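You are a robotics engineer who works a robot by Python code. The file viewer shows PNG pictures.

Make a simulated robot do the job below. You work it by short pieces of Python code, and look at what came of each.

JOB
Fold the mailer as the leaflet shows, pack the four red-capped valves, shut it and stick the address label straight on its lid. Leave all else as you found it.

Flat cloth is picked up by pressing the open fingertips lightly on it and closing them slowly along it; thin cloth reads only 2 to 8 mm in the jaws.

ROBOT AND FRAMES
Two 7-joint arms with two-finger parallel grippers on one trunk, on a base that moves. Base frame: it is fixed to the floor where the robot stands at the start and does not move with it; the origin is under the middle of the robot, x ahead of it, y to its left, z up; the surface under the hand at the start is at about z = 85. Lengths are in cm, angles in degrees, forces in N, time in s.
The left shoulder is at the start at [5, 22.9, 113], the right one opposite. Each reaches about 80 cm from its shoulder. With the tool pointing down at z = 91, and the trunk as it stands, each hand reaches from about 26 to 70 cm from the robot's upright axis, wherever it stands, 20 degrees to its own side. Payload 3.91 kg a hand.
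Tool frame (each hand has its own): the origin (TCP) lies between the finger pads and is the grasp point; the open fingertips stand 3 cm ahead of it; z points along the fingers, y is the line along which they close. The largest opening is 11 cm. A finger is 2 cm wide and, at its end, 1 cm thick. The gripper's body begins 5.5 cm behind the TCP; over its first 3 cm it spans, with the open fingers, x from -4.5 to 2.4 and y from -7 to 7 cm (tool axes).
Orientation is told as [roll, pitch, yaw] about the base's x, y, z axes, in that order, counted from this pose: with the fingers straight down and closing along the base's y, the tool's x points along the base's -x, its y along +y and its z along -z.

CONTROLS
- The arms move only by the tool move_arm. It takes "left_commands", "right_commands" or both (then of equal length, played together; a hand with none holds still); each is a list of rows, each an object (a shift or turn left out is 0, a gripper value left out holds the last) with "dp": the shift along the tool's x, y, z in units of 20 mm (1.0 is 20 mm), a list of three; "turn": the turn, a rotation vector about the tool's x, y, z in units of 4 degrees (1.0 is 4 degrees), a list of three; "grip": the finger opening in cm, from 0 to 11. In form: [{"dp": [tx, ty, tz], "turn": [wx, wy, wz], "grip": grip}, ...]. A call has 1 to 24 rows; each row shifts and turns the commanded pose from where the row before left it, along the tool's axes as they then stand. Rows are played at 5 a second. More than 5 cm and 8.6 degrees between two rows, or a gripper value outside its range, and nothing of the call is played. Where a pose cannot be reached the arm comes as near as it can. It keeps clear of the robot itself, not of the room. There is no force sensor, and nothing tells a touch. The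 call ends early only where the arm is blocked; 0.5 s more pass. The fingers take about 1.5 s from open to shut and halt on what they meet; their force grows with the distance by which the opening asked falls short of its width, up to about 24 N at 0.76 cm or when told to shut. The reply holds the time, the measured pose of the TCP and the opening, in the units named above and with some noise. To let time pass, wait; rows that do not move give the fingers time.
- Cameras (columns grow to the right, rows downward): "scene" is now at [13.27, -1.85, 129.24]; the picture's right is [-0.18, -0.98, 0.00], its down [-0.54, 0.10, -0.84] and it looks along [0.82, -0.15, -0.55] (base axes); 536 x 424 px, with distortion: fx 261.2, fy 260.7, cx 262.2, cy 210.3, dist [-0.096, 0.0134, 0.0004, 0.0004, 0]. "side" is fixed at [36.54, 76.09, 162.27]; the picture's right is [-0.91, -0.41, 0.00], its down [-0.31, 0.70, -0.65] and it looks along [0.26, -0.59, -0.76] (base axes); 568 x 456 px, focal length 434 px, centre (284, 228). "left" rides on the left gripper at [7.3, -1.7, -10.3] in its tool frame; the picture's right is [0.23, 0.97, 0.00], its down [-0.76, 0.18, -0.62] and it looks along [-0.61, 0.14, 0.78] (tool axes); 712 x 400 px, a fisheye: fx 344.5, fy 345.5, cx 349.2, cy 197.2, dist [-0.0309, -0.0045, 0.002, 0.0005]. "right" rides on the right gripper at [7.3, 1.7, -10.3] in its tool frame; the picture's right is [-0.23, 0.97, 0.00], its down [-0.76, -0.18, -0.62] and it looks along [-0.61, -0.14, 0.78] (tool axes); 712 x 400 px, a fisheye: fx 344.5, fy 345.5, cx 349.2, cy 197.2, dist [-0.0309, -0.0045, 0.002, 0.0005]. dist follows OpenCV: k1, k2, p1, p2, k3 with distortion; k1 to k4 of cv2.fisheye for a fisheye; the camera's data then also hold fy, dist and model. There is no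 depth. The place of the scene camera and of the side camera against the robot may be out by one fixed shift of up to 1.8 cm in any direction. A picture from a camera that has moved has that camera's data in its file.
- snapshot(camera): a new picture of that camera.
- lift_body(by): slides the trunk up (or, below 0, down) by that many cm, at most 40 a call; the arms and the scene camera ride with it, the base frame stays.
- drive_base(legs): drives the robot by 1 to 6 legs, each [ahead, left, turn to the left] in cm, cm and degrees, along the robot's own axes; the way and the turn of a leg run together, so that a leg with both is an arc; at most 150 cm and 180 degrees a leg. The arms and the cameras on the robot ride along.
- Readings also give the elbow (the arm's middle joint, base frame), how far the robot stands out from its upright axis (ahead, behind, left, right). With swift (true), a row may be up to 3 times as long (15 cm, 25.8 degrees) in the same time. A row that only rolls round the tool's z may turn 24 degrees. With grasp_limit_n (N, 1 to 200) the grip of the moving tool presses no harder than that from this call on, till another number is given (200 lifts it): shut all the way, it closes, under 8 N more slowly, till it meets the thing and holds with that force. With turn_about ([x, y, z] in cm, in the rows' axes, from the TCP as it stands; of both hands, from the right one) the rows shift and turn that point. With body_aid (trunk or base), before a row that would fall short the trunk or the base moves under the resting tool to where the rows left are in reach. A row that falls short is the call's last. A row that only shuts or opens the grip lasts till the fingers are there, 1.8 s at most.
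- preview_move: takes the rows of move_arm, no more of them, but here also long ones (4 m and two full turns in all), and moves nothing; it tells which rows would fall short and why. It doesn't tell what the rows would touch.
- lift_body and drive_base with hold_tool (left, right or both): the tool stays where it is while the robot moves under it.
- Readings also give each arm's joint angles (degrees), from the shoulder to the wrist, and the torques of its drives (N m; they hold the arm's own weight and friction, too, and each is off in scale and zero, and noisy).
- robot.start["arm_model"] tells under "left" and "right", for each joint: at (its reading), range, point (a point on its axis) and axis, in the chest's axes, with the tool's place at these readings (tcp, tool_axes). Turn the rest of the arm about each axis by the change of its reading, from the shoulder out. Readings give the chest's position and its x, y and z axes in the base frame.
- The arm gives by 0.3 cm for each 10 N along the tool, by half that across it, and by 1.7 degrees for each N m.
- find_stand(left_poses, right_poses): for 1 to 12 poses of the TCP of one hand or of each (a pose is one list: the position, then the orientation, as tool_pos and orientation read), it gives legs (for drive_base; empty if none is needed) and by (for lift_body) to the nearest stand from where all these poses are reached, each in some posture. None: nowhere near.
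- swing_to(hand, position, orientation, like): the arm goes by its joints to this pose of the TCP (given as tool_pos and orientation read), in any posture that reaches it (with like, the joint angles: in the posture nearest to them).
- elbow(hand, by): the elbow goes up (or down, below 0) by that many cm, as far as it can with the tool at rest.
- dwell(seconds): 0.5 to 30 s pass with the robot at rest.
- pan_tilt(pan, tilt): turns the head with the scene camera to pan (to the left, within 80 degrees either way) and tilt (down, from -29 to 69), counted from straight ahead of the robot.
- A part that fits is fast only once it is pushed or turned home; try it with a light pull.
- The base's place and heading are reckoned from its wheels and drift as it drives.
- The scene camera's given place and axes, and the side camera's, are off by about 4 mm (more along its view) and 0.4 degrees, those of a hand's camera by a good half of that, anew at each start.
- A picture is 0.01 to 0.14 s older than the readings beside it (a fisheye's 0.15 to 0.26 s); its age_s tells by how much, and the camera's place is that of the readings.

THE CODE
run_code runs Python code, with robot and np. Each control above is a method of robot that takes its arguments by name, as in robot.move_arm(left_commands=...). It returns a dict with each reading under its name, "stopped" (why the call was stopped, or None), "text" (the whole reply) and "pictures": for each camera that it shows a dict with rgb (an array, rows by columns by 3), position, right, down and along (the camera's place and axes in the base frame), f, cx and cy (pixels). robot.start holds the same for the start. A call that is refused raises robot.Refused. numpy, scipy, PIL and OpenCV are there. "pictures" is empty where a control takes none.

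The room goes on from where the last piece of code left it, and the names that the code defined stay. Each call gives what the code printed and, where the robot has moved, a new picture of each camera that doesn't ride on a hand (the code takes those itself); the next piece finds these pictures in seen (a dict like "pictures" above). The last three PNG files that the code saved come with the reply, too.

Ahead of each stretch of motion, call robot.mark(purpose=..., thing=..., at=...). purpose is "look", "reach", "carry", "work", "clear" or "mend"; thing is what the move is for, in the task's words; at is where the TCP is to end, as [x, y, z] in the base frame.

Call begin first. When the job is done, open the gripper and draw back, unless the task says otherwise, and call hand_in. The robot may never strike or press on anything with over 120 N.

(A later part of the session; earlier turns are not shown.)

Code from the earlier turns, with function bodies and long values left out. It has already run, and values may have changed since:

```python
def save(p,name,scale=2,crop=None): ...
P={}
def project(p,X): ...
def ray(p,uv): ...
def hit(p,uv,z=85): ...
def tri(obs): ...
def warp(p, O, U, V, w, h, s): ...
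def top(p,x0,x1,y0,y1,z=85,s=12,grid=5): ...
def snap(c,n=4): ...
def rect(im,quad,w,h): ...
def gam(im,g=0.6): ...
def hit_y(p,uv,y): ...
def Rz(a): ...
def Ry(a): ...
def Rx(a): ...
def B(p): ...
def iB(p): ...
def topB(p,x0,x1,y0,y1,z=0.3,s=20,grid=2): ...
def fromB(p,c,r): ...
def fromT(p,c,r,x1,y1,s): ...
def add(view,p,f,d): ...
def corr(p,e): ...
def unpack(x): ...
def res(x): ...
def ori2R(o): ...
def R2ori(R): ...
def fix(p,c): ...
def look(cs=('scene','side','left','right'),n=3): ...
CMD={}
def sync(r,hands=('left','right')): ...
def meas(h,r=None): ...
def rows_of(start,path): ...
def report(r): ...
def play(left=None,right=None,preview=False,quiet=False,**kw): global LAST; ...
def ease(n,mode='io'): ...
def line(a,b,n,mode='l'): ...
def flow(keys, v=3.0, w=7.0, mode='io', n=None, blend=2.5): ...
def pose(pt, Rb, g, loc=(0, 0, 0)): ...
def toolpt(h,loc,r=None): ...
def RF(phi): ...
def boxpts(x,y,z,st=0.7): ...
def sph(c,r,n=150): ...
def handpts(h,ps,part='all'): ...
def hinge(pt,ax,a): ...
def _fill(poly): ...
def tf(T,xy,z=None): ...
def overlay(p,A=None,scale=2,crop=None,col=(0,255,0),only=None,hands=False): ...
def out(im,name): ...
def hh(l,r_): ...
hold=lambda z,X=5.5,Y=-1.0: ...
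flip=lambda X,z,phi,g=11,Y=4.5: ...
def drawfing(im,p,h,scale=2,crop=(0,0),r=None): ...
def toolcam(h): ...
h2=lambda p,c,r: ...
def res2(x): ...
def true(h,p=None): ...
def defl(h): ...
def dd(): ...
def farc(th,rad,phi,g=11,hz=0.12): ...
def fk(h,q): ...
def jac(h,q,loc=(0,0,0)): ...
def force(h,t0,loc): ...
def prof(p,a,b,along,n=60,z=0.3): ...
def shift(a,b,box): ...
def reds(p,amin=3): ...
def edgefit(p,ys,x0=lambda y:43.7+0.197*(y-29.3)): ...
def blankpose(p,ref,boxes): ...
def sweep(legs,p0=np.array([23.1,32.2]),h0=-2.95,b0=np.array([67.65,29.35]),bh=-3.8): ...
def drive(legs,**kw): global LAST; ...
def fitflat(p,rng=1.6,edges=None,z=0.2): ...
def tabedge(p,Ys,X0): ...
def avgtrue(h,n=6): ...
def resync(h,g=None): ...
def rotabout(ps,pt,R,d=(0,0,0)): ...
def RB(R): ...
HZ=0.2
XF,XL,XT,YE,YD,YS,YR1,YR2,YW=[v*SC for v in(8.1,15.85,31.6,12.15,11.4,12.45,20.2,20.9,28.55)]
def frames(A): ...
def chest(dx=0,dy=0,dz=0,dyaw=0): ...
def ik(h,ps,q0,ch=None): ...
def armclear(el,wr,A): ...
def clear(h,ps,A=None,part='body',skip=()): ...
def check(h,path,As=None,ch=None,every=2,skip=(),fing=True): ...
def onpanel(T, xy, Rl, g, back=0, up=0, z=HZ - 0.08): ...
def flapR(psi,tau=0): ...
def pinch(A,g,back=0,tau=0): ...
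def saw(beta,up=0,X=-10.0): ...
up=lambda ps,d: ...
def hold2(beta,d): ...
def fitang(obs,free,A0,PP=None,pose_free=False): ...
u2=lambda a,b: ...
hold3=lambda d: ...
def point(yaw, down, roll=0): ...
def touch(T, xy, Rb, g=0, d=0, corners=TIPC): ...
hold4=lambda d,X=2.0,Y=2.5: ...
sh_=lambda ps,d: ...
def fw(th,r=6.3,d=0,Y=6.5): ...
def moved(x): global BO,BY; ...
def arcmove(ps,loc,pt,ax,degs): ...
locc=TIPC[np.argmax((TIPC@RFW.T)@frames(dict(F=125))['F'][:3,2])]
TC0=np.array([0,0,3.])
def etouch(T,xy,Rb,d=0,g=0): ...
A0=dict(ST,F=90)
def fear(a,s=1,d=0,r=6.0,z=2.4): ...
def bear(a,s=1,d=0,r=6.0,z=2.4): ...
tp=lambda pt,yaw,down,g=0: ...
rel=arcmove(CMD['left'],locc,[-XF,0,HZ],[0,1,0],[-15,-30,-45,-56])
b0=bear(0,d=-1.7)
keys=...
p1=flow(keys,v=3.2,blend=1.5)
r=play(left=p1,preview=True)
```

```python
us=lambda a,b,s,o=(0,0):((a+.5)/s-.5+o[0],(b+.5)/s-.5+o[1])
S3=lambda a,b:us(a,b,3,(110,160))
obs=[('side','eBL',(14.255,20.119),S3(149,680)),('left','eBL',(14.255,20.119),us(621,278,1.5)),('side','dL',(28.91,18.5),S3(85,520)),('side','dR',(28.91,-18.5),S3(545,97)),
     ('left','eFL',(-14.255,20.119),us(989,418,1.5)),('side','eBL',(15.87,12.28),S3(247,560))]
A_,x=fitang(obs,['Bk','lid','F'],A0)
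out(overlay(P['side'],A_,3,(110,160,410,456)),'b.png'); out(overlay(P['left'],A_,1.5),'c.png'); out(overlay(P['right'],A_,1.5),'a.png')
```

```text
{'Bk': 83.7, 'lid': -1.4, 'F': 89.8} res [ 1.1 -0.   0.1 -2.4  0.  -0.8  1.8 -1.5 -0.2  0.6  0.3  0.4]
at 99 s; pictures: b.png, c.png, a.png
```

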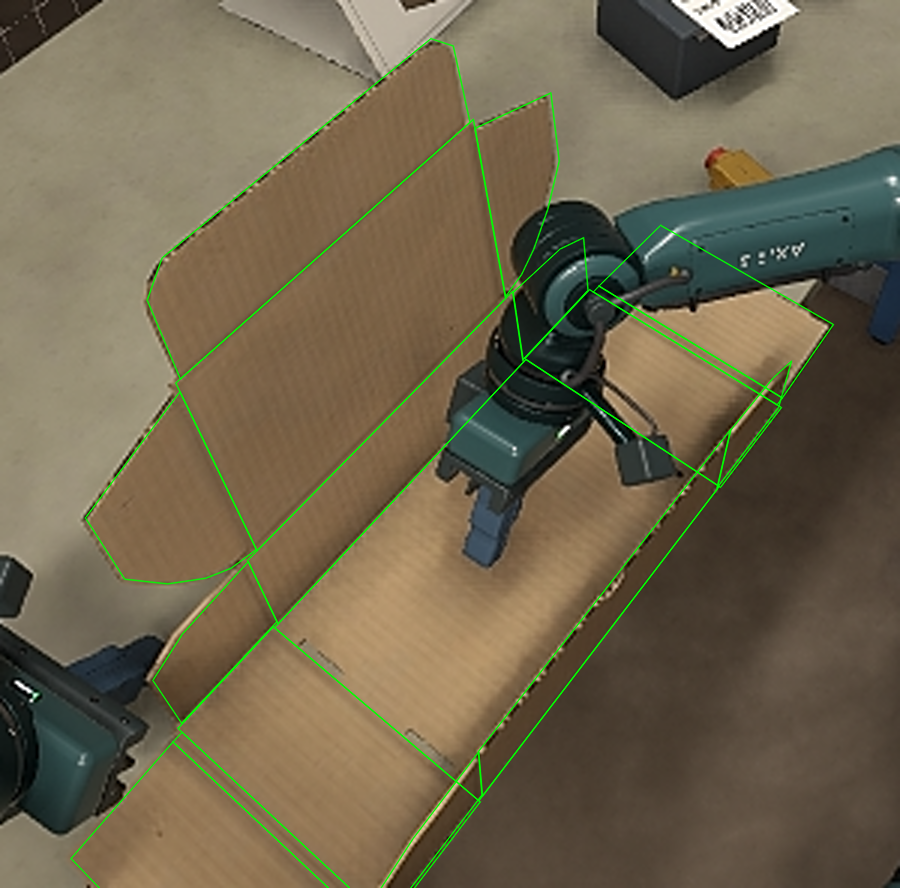

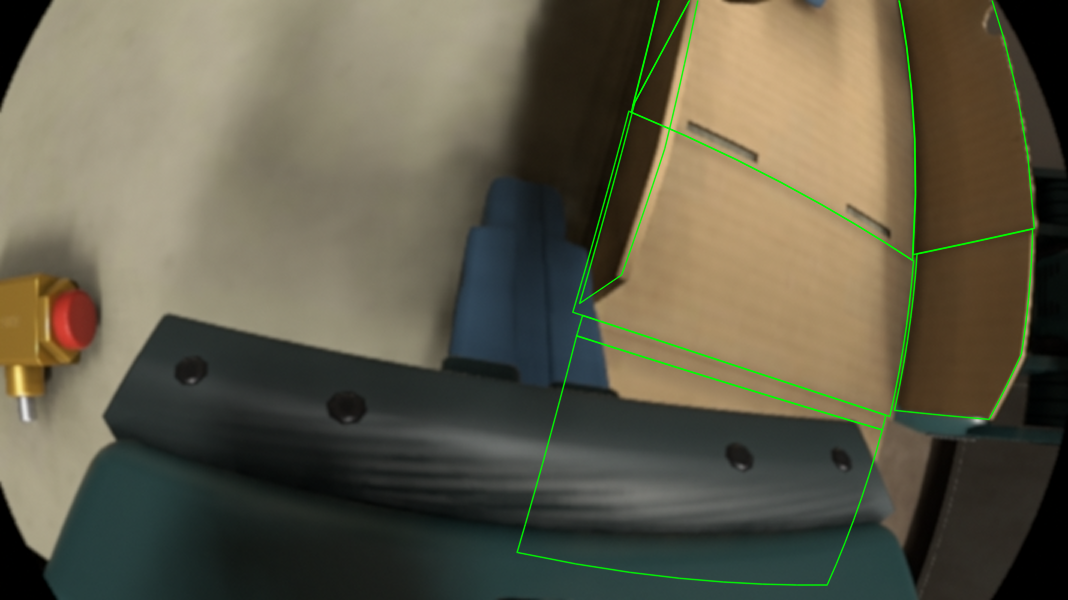

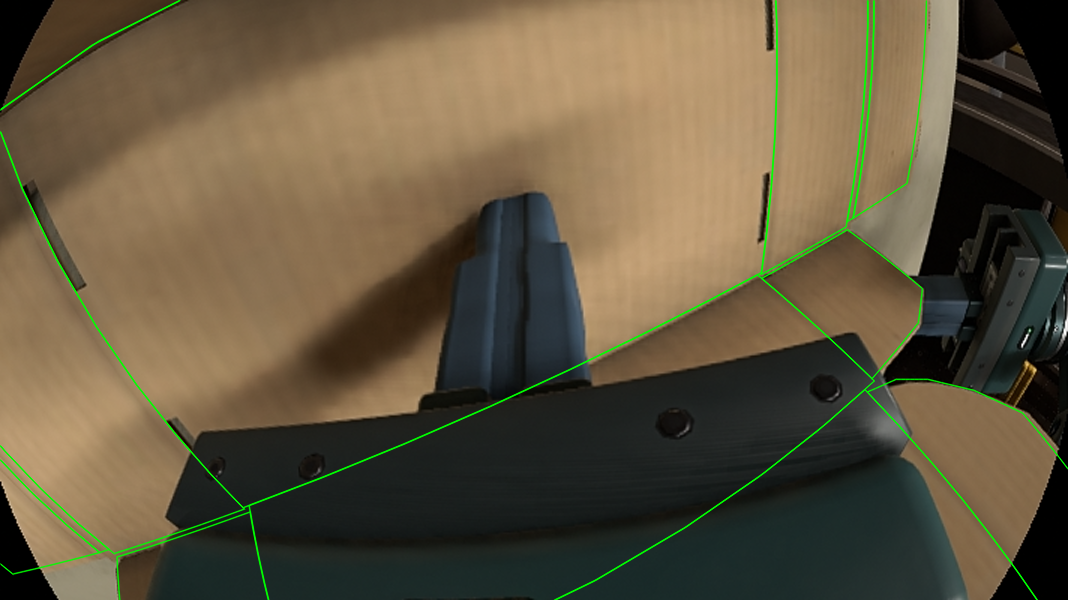

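```python
ST=dict(Bk=84,lid=-1.4,F=90); A0=dict(ST)
angs=np.linspace(0,138,13)
pe=flow([CMD['left']]+[bear(a) for a in angs],v=2.2,blend=0.8)
check('left',pe[::3]+pe[-1:],A0,every=1,skip=('eBL',))
print(hh(pe[-1],CMD['right']))
robot.mark(purpose='work',thing='left back ear of the mailer',at=[float(v) for v in pe[-1][0]])
play(left=pe)
look()
A1=dict(A0,eBL=138)
out(overlay(P['right'],A1,1.5),'a.png'); out(overlay(P['side'],A1,3,(110,160,410,456)),'b.png'); out(overlay(P['left'],A1,1.5),'c.png')
```

```text
0 [10.3 20.4  4.6] body dL 1.7 tab 5.3 | fing sL 2.0 tab 1.7 | arm 11.0 q [ 72.  29. -69.  42. -65.  76. -81.] e0.0 el [-21.  36.  20.]
1 [ 5.2 19.8  5.1] body dL 2.3 tab 6.0 | fing sL 2.0 tab 2.2 | arm 11.9 q [ 68.  44. -71.  73. -69.  64. -60.] e0.0 el [-26.  43.  20.]
2 [ 1.6 15.4  5.5] body eFL 0.9 tab 6.8 | fing sL 2.4 tab 2.6 | arm 11.1 q [ 71.  50. -78.  95. -87.  50. -24.] e0.0 el [-28.  45.  21.]
3 [ 2.1 10.4  5.5] body F 0.6 tab 7.0 | fing base 2.3 tab 2.5 | arm 8.9 q [  74.   43.  -83.   99. -108.   50.    9.] e0.0 el [-25.  42.  22.]
4 [2.4 9.8 5.4] body F 0.8 tab 7.0 | fing base 2.3 tab 2.5 | arm 8.9 q [  74.   41.  -83.   99. -110.   51.   12.] e0.0 el [-25.  41.  22.]
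4.8
t 102.0 stopped None chest z 113.2
  left box [2.27 9.94 5.54] err [-0.14  0.15  0.09] rot err [0.07 0.07 0.07] gap 0.0 q [  75.   42.  -84.   99. -109.   50.   13.] elb [-25.  42.  22.]
  right box [ 0.84 -0.53  3.22] err [0.21 0.12 1.23] rot err [ 0.67 -0.85 -0.16] gap 0.01 q [  71.   21.  -75.   77.  -93.   73. -131.] elb [-17. -33.  19.]
at 102 s; pictures: scene, side, a.png, b.png, c.png
```

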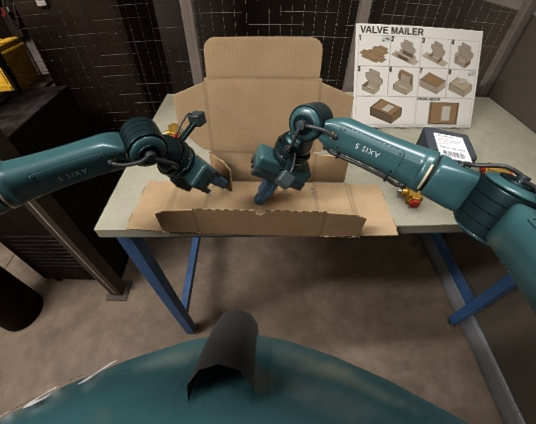

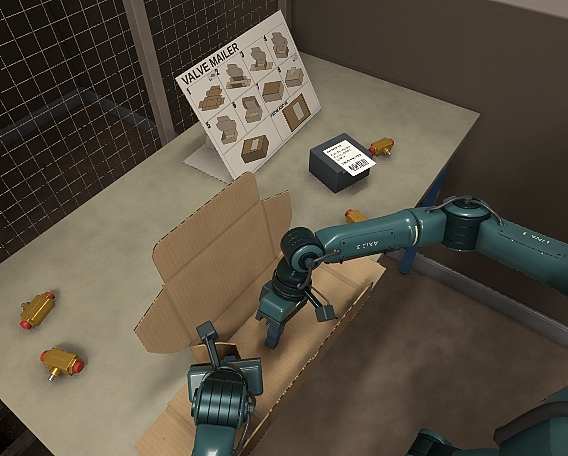

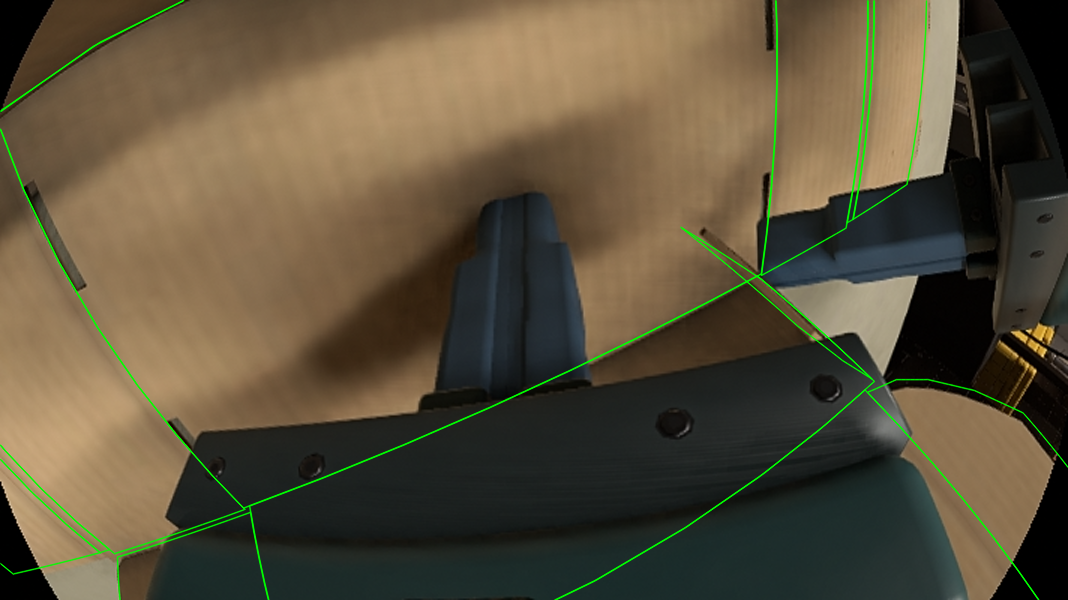

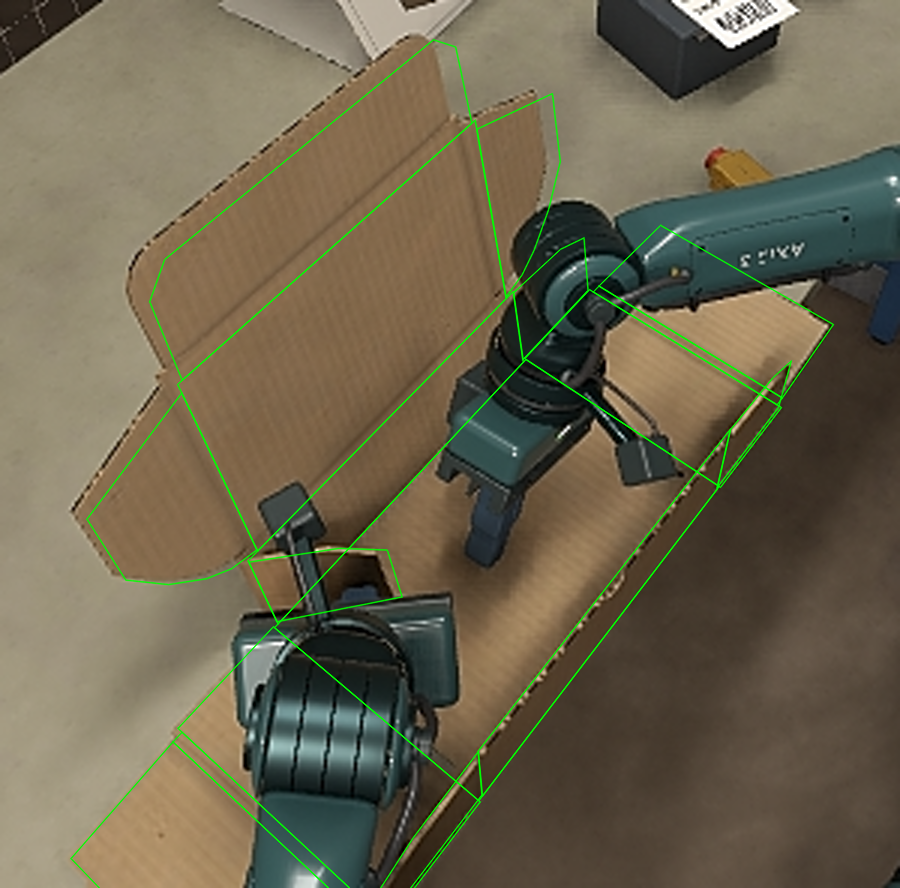

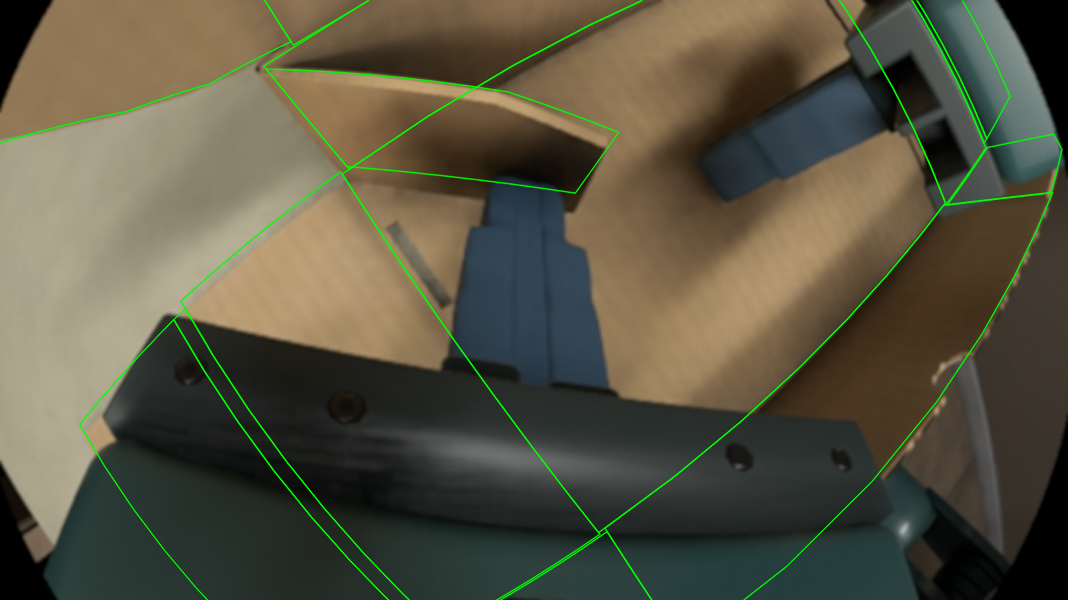

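```python
obs=[('left','eBL',(14.255,20.119),us(606,149,1.5)),('left','eBL',(8.49,20.119),us(574,210,1.5)),('left','eBL',(15.47,17.49),us(497,101,1.5)),('right','eBL',(8.49,20.119),us(701,231,1.5)),('left','eBL',(15.87,12.28),us(259,70,1.5)),
('side','dL',(28.91,18.5),S3(73,510)),('side','dR',(28.91,-18.5),S3(535,93))]
A_,x=fitang(obs,['Bk','lid','eBL'],A1)
```

```text
{'Bk': 82.2, 'lid': -3.3, 'eBL': 133.1} res [  3.9   0.2  -0.8   0.3  -0.2  -0.9  -4.1 -10.8   1.8  -5.6   0.   -0.7   1.1  -1.8]
at 102 s; pictures: none, as the robot has not moved
```

```python
A1=dict(A0,eBL=93)
f0=fear(0,d=-1.5)
keys=[bear(143),bear(120),bear(100),bear(85,d=-0.6),tp([-1,18,4],-62,54),tp([-5.5,22.6,4.4],-60,57),tp([-10.6,22.6,3.8],-56,59),f0]
p0_=line(CMD['left'],keys[0],2,'io')
p1=flow(keys,v=3.0,blend=1.3)
check('left',p1,A1,every=2)
angs=np.linspace(0,142,9)
print('front ear'); check('left',[fear(a) for a in angs],[{**A1,'eFL':a} for a in angs],every=1,skip=('eFL',))
```

```text
0 [ 2.3 10.2  5.5] body F 0.8 tab 7.0 | fing eBL 0.1 tab 2.5 | arm 8.9 q [  75.   42.  -84.   99. -107.   50.    9.] e0.0 el [-25.  42.  22.]
2 [ 1.4 13.8  5.5] body eFL 0.5 tab 6.9 | fing eBL 0.0 tab 2.6 | arm 10.1 q [ 74.  49. -82.  98. -93.  48. -12.] e0.0 el [-28.  44.  22.]
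4 [-0.2 18.2  6. ] body eFL 2.1 tab 7.5 | fing sL 2.8 tab 3.0 | arm 12.9 q [ 73.  55. -81.  98. -84.  52. -28.] e0.0 el [-30.  46.  23.]
6 [-4.1 21.8  6.7] body eFL 5.7 tab 8.7 | fing eFL 2.8 tab 3.6 | arm 15.4 q [ 74.  63. -81. 106. -84.  55. -26.] e0.0 el [-34.  49.  24.]
8 [-8.5 24.   6.7] body eFL 7.8 tab 8.9 | fing eFL 1.3 tab 3.6 | arm 17.3 q [ 74.  72. -82. 115. -86.  55. -21.] e0.0 el [-38.  51.  25.]
10 [-11.7  21.9   5.8] body eFL 7.1 tab 8.7 | fing eFL 1.4 tab 4.3 | arm 16.5 q [ 73.  73. -83. 124. -95.  55.  -9.] e0.0 el [-38.  51.  25.]
12 [-12.1  19.5   5.2] body eFL 5.5 tab 8.4 | fing eFL 1.7 tab 4.2 | arm 15.2 q [  73.   70.  -84.  126. -100.   55.   -2.] e0.0 el [-37.  50.  25.]
front ear
0 [-10.6  19.5   5.2] body r2L 7.8 tab 7.9 | fing sL 2.2 tab 3.1 | arm 14.5 q [ 75.  68. -86. 122. -99.  55.  -3.] e0.0 el [-36.  50.  25.]
1 [-8.6 19.7  5.2] body r2L 7.5 tab 7.7 | fing sL 1.9 tab 2.1 | arm 14.7 q [ 75.  65. -85. 117. -94.  55. -12.] e0.0 el [-34.  49.  25.]
2 [-6.6 19.3  5.2] body F 7.0 tab 7.7 | fing sL 1.9 tab 2.1 | arm 14.7 q [ 76.  61. -85. 111. -90.  57. -19.] e0.0 el [-33.  48.  24.]
3 [-4.7 18.3  5.2] body F 5.8 tab 7.7 | fing sL 1.9 tab 2.1 | arm 14.6 q [ 76.  57. -85. 105. -87.  58. -25.] e0.0 el [-31.  47.  24.]
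4 [-3.4 16.7  5.2] body F 4.5 tab 7.7 | fing sL 1.9 tab 2.1 | arm 14.3 q [ 77.  53. -84. 101. -85.  60. -29.] e0.0 el [-29.  46.  24.]
5 [-2.6 15.1  5.2] body F 3.7 tab 7.7 | fing sL 1.9 tab 2.1 | arm 12.6 q [ 77.  49. -84.  98. -83.  61. -33.] e0.0 el [-27.  44.  23.]
6 [-2.3 13.4  5.2] body F 3.1 tab 7.7 | fing eBL 1.6 tab 2.1 | arm 11.2 q [ 77.  46. -84.  96. -82.  62. -36.] e0.0 el [-26.  43.  23.]
7 [-2.6 11.6  5.2] body F 2.4 tab 7.7 | fing eBL 1.8 tab 2.1 | arm 10.5 q [ 77.  43. -84.  95. -81.  63. -38.] e0.0 el [-25.  42.  23.]
8 [-3.4 10.   5.2] body F 1.7 tab 7.7 | fing base 1.9 tab 2.1 | arm 10.7 q [ 77.  42. -84.  96. -82.  64. -39.] e0.0 el [-25.  42.  23.]
at 102 s; pictures: none, as the robot has not moved
```

```python
robot.mark(purpose='work',thing='left back ear of the mailer',at=[float(v) for v in keys[0][0]])
play(left=p0_,quiet=True)
robot.mark(purpose='reach',thing='left front ear of the mailer',at=[float(v) for v in f0[0]])
play(left=p1)
look()
out(overlay(P['right'],A1,1.5),'a.png'); out(overlay(P['side'],A1,3,(110,160,410,456)),'b.png'); out(overlay(P['left'],A1,1.5),'c.png')
```

```text
t 105.8 stopped None chest z 112.78
  left box [-12.16  19.57   5.21] err [-0.09  0.06  0.01] rot err [-0.18  0.08 -0.13] gap 0.0 q [ 74.  70. -85. 126. -99.  55.  -2.] elb [-37.  50.  25.]
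  right box [ 0.83 -0.53  3.22] err [0.2  0.12 1.23] rot err [ 0.67 -0.85 -0.06] gap 0.01 q [  71.   21.  -75.   78.  -93.   74. -131.] elb [-17. -32.  19.]
at 106 s; pictures: scene, side, a.png, b.png, c.png
```

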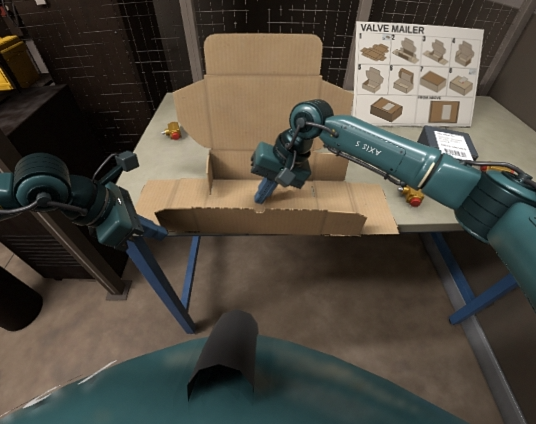

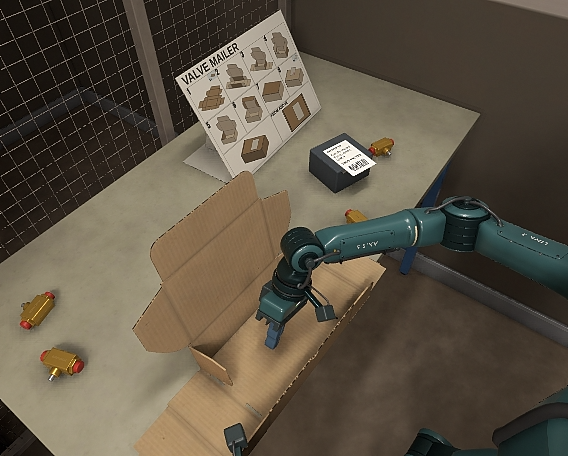

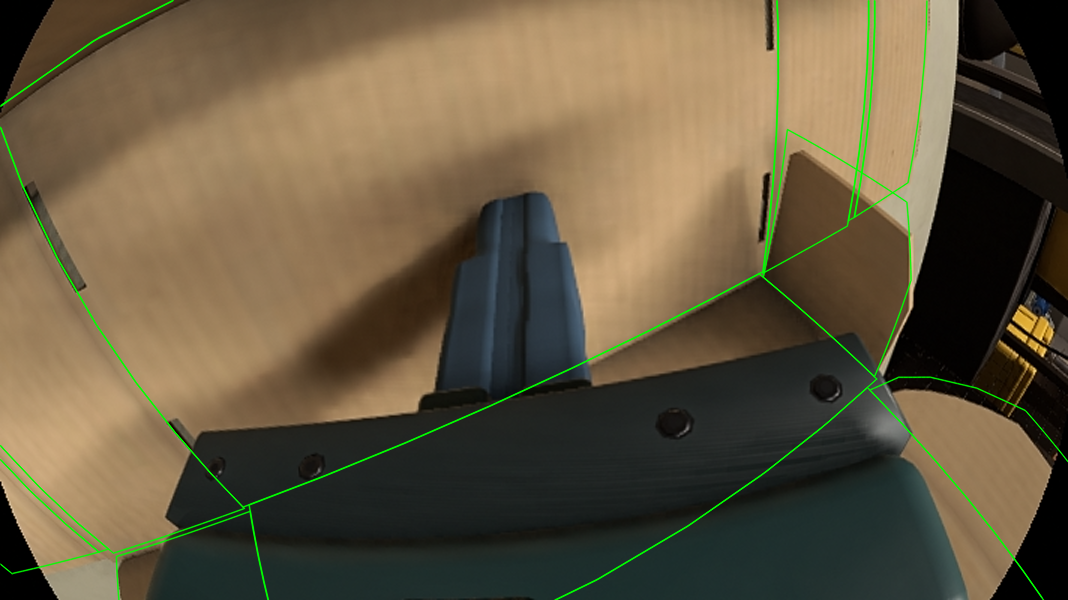

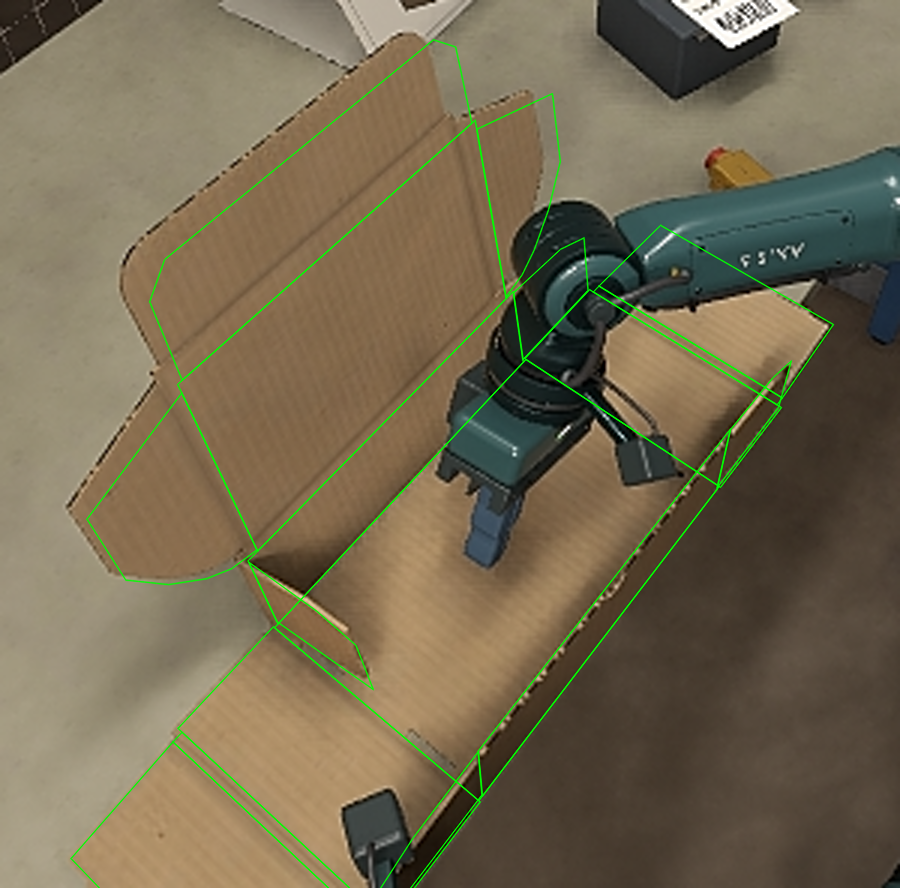

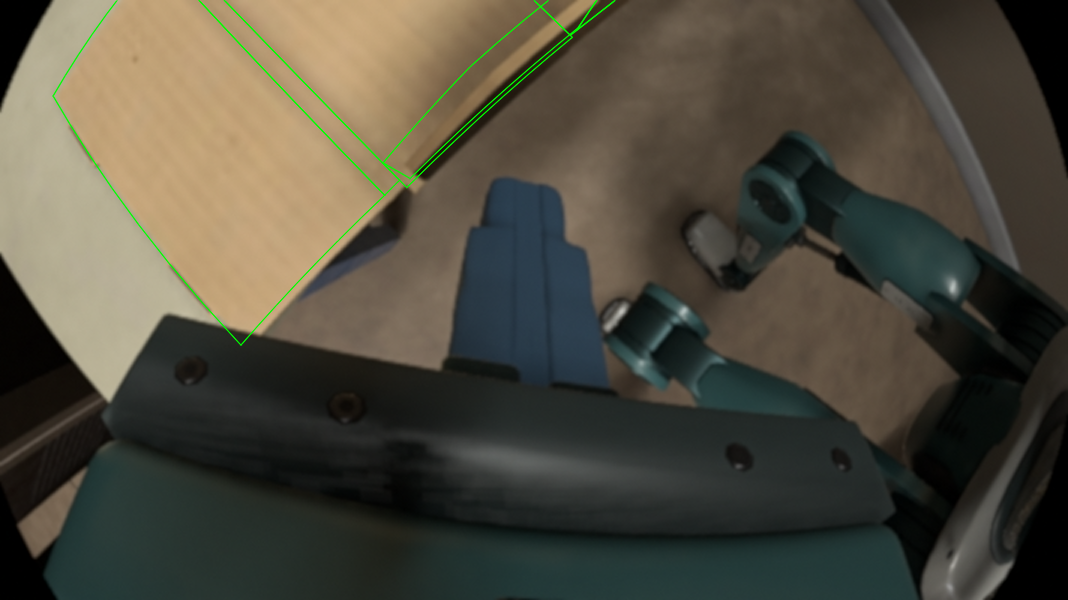

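```python
obs=[('right','eBL',(8.49,20.119),us(797,153,1.5)),('right','eBL',(14.255,20.119),us(911,237,1.5)),('side','eBL',(15.47,17.49),S3(346,630)),('side','eBL',(15.87,12.28),S3(243,558)),
('side','dL',(28.91,18.5),S3(68,508)),('side','dR',(28.91,-18.5),S3(529,91)),('side','lid',(31.95,11.52),S3(156,372))]
A_,x=fitang(obs,['Bk','lid','eBL'],A1)
save(P['left'],'c.png',4,(200,0,420,160)); save(P['side'],'b.png',5,(170,320,300,456)); out(overlay(P['scene'],A_,4,(130,130,410,250)),'a.png')
```

```text
{'Bk': 77.8, 'lid': 2.2, 'eBL': 96.8} res [ -1.4  -6.5   0.6   0.  -12.6 -12.1  -1.4  -1.2   0.2  -1.2   1.6  -1.7   0.3  -0.7]
at 106 s; pictures: c.png, b.png, a.png
```

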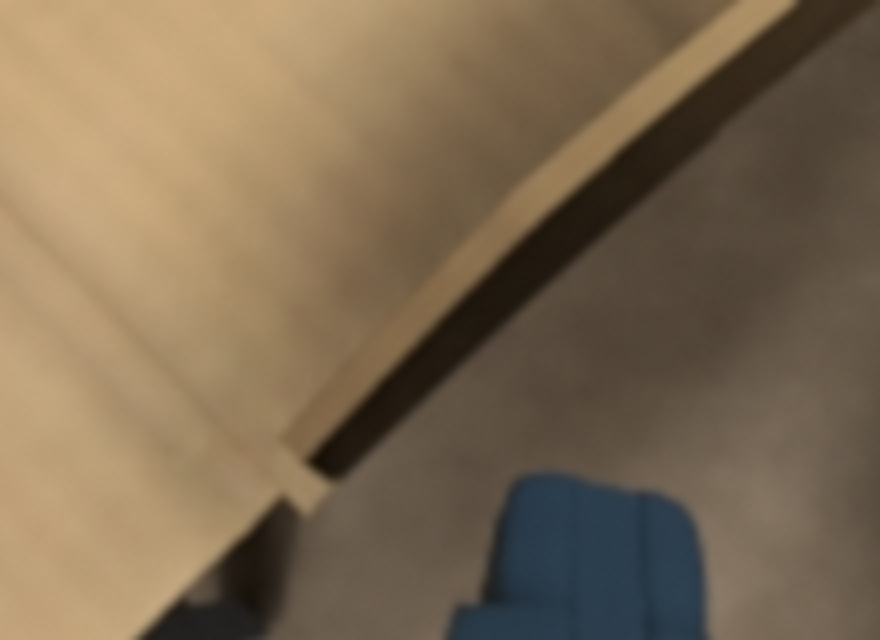

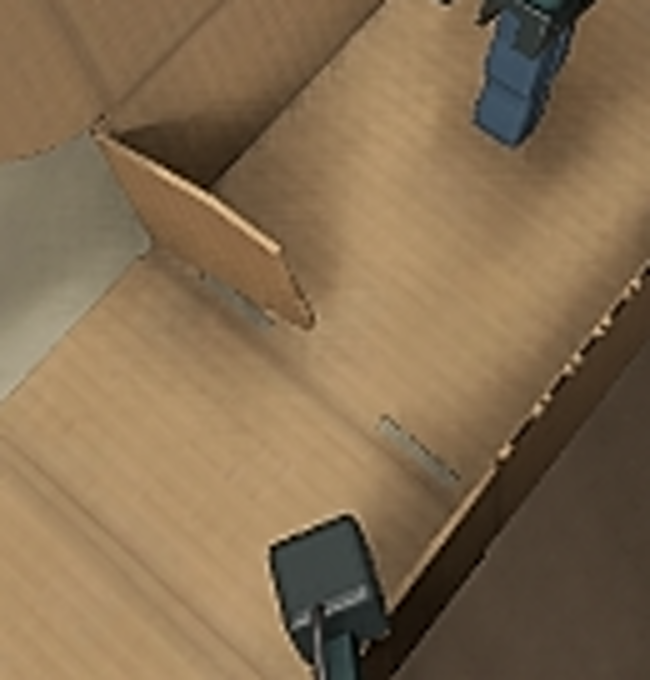

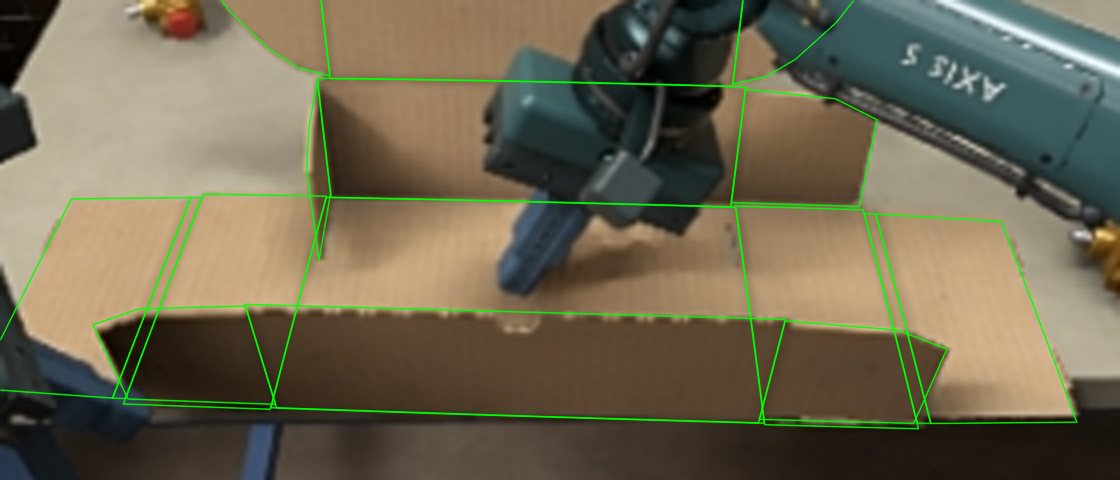

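```python
S5=lambda a,b:us(a,b,5,(170,320))
obs=[('right','eBL',(8.49,20.119),us(797,153,1.5)),('right','eBL',(14.255,20.119),us(911,237,1.5)),('side','eBL',(14.255,20.119),S5(277,250)),('side','eBL',(8.49,20.119),S5(311,325)),('side','eBL',(15.87,12.28),S5(97,134)),
('side','dL',(28.91,18.5),S3(68,508)),('side','dR',(28.91,-18.5),S3(529,91)),('side','lid',(31.95,11.52),S3(156,372)),
('left','eFL',(-14.255,20.119),us(281,440,4,(200,0))),('left','eFL',(-15.47,17.49),us(515,187,4,(200,0)))]
A_,x=fitang(obs,['Bk','lid','eBL','F'],A1)
out(overlay(P['left'],A_,4,(200,0,420,160)),'c.png'); out(overlay(P['side'],A_,3,(110,160,410,456)),'b.png'); out(overlay(P['right'],A_,1.5),'a.png')
```

```text
{'Bk': 77.5, 'lid': 2.5, 'eBL': 96.2, 'F': 87.3} res [-0.2 -6.6  1.5  0.2  0.8 -1.8  2.5  0.3  0.1 -2.   0.2 -1.3  1.6 -1.7  0.3 -0.7 -9.   4.6 -7.   5.2]
at 106 s; pictures: c.png, b.png, a.png
```

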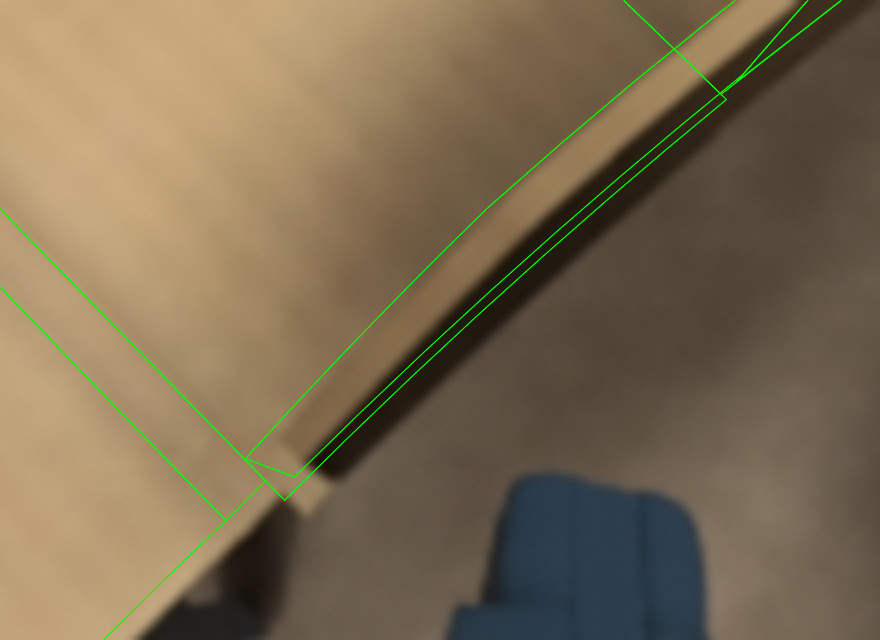

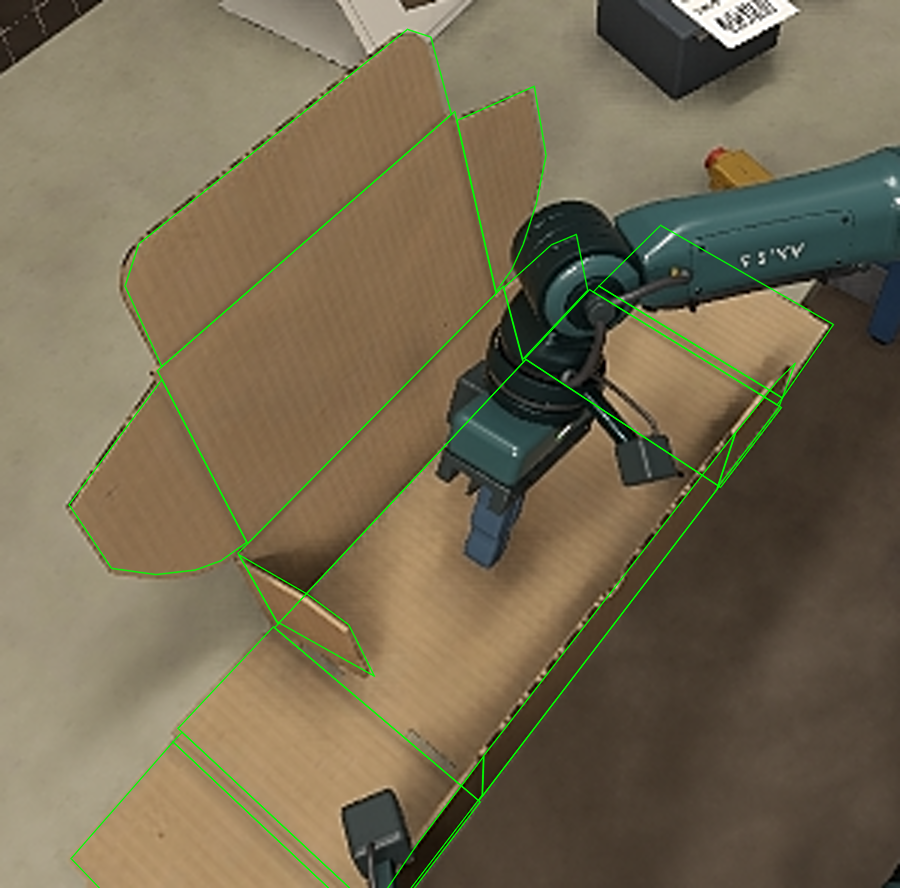

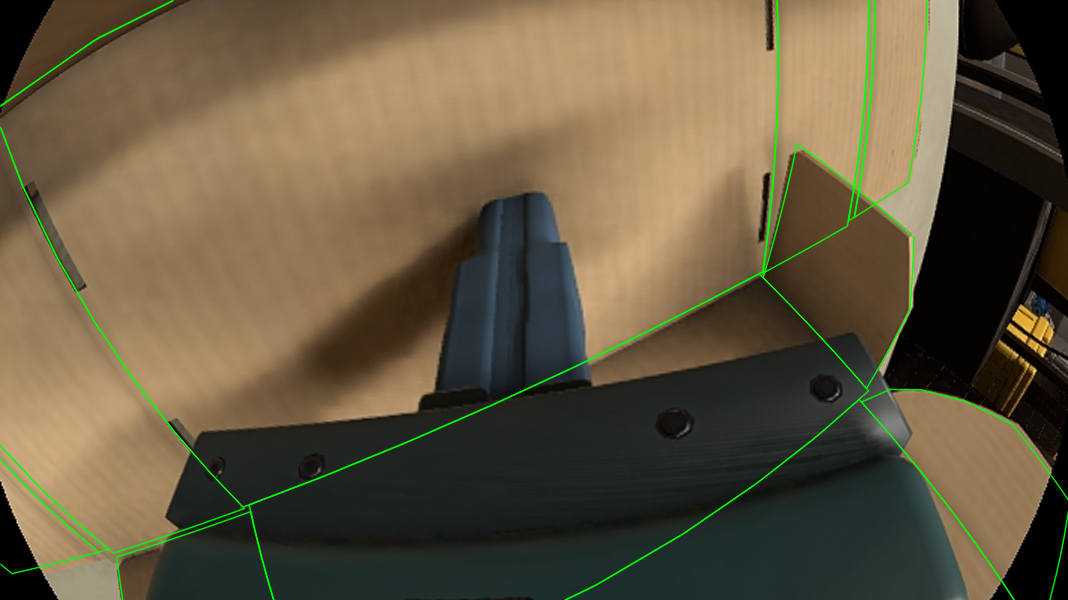

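```python
ST=dict(Bk=78,lid=2,F=88.5,eBL=96); A0=dict(ST)
angs=np.linspace(0,142,13)
pe=flow([CMD['left']]+[fear(a,z=1.9) for a in angs],v=2.3,blend=0.8)
check('left',pe[::3]+pe[-1:],A0,every=1,skip=('eFL',))
robot.mark(purpose='work',thing='left front ear of the mailer',at=[float(v) for v in pe[-1][0]])
play(left=pe)
look()
A1=dict(A0,eFL=140)
out(overlay(P['right'],A1,1.5),'a.png'); out(overlay(P['side'],A1,3,(110,160,410,456)),'b.png'); out(overlay(P['left'],A1,1.5),'c.png')
```

```text
0 [-11.4  19.5   4.9] body r2L 7.8 tab 7.9 | fing sL 2.5 tab 3.5 | arm 14.6 q [ 74.  69. -85. 124. -99.  55.  -2.] e0.0 el [-36.  50.  24.]
1 [-5.9 19.   4.8] body F 6.3 tab 7.3 | fing sL 1.5 tab 1.7 | arm 12.6 q [ 76.  60. -84. 109. -89.  57. -21.] e0.0 el [-32.  48.  24.]
2 [-2.5 14.1  4.9] body F 3.0 tab 7.4 | fing sL 1.6 tab 1.8 | arm 11.2 q [ 77.  47. -84.  97. -83.  62. -35.] e0.0 el [-27.  44.  23.]
3 [-3.5 10.   4.8] body F 1.4 tab 7.3 | fing base 1.5 tab 1.7 | arm 10.2 q [ 77.  42. -84.  96. -82.  64. -38.] e0.0 el [-25.  42.  23.]
4 [-3.5 10.   4.8] body F 1.4 tab 7.3 | fing base 1.5 tab 1.7 | arm 10.2 q [ 77.  42. -84.  96. -82.  64. -38.] e0.0 el [-25.  42.  23.]
t 108.3 stopped None chest z 112.79
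  left box [-3.53 10.    4.84] err [-0.03  0.03  0.01] rot err [0.3  0.03 0.17] gap 0.0 q [ 76.  42. -82.  96. -83.  65. -38.] elb [-25.  41.  22.]
  right box [ 0.83 -0.53  3.21] err [0.2  0.12 1.22] rot err [ 0.67 -0.85 -0.06] gap 0.01 q [  71.   21.  -75.   78.  -93.   74. -131.] elb [-17. -32.  19.]
at 108 s; pictures: scene, side, a.png, b.png, c.png
```

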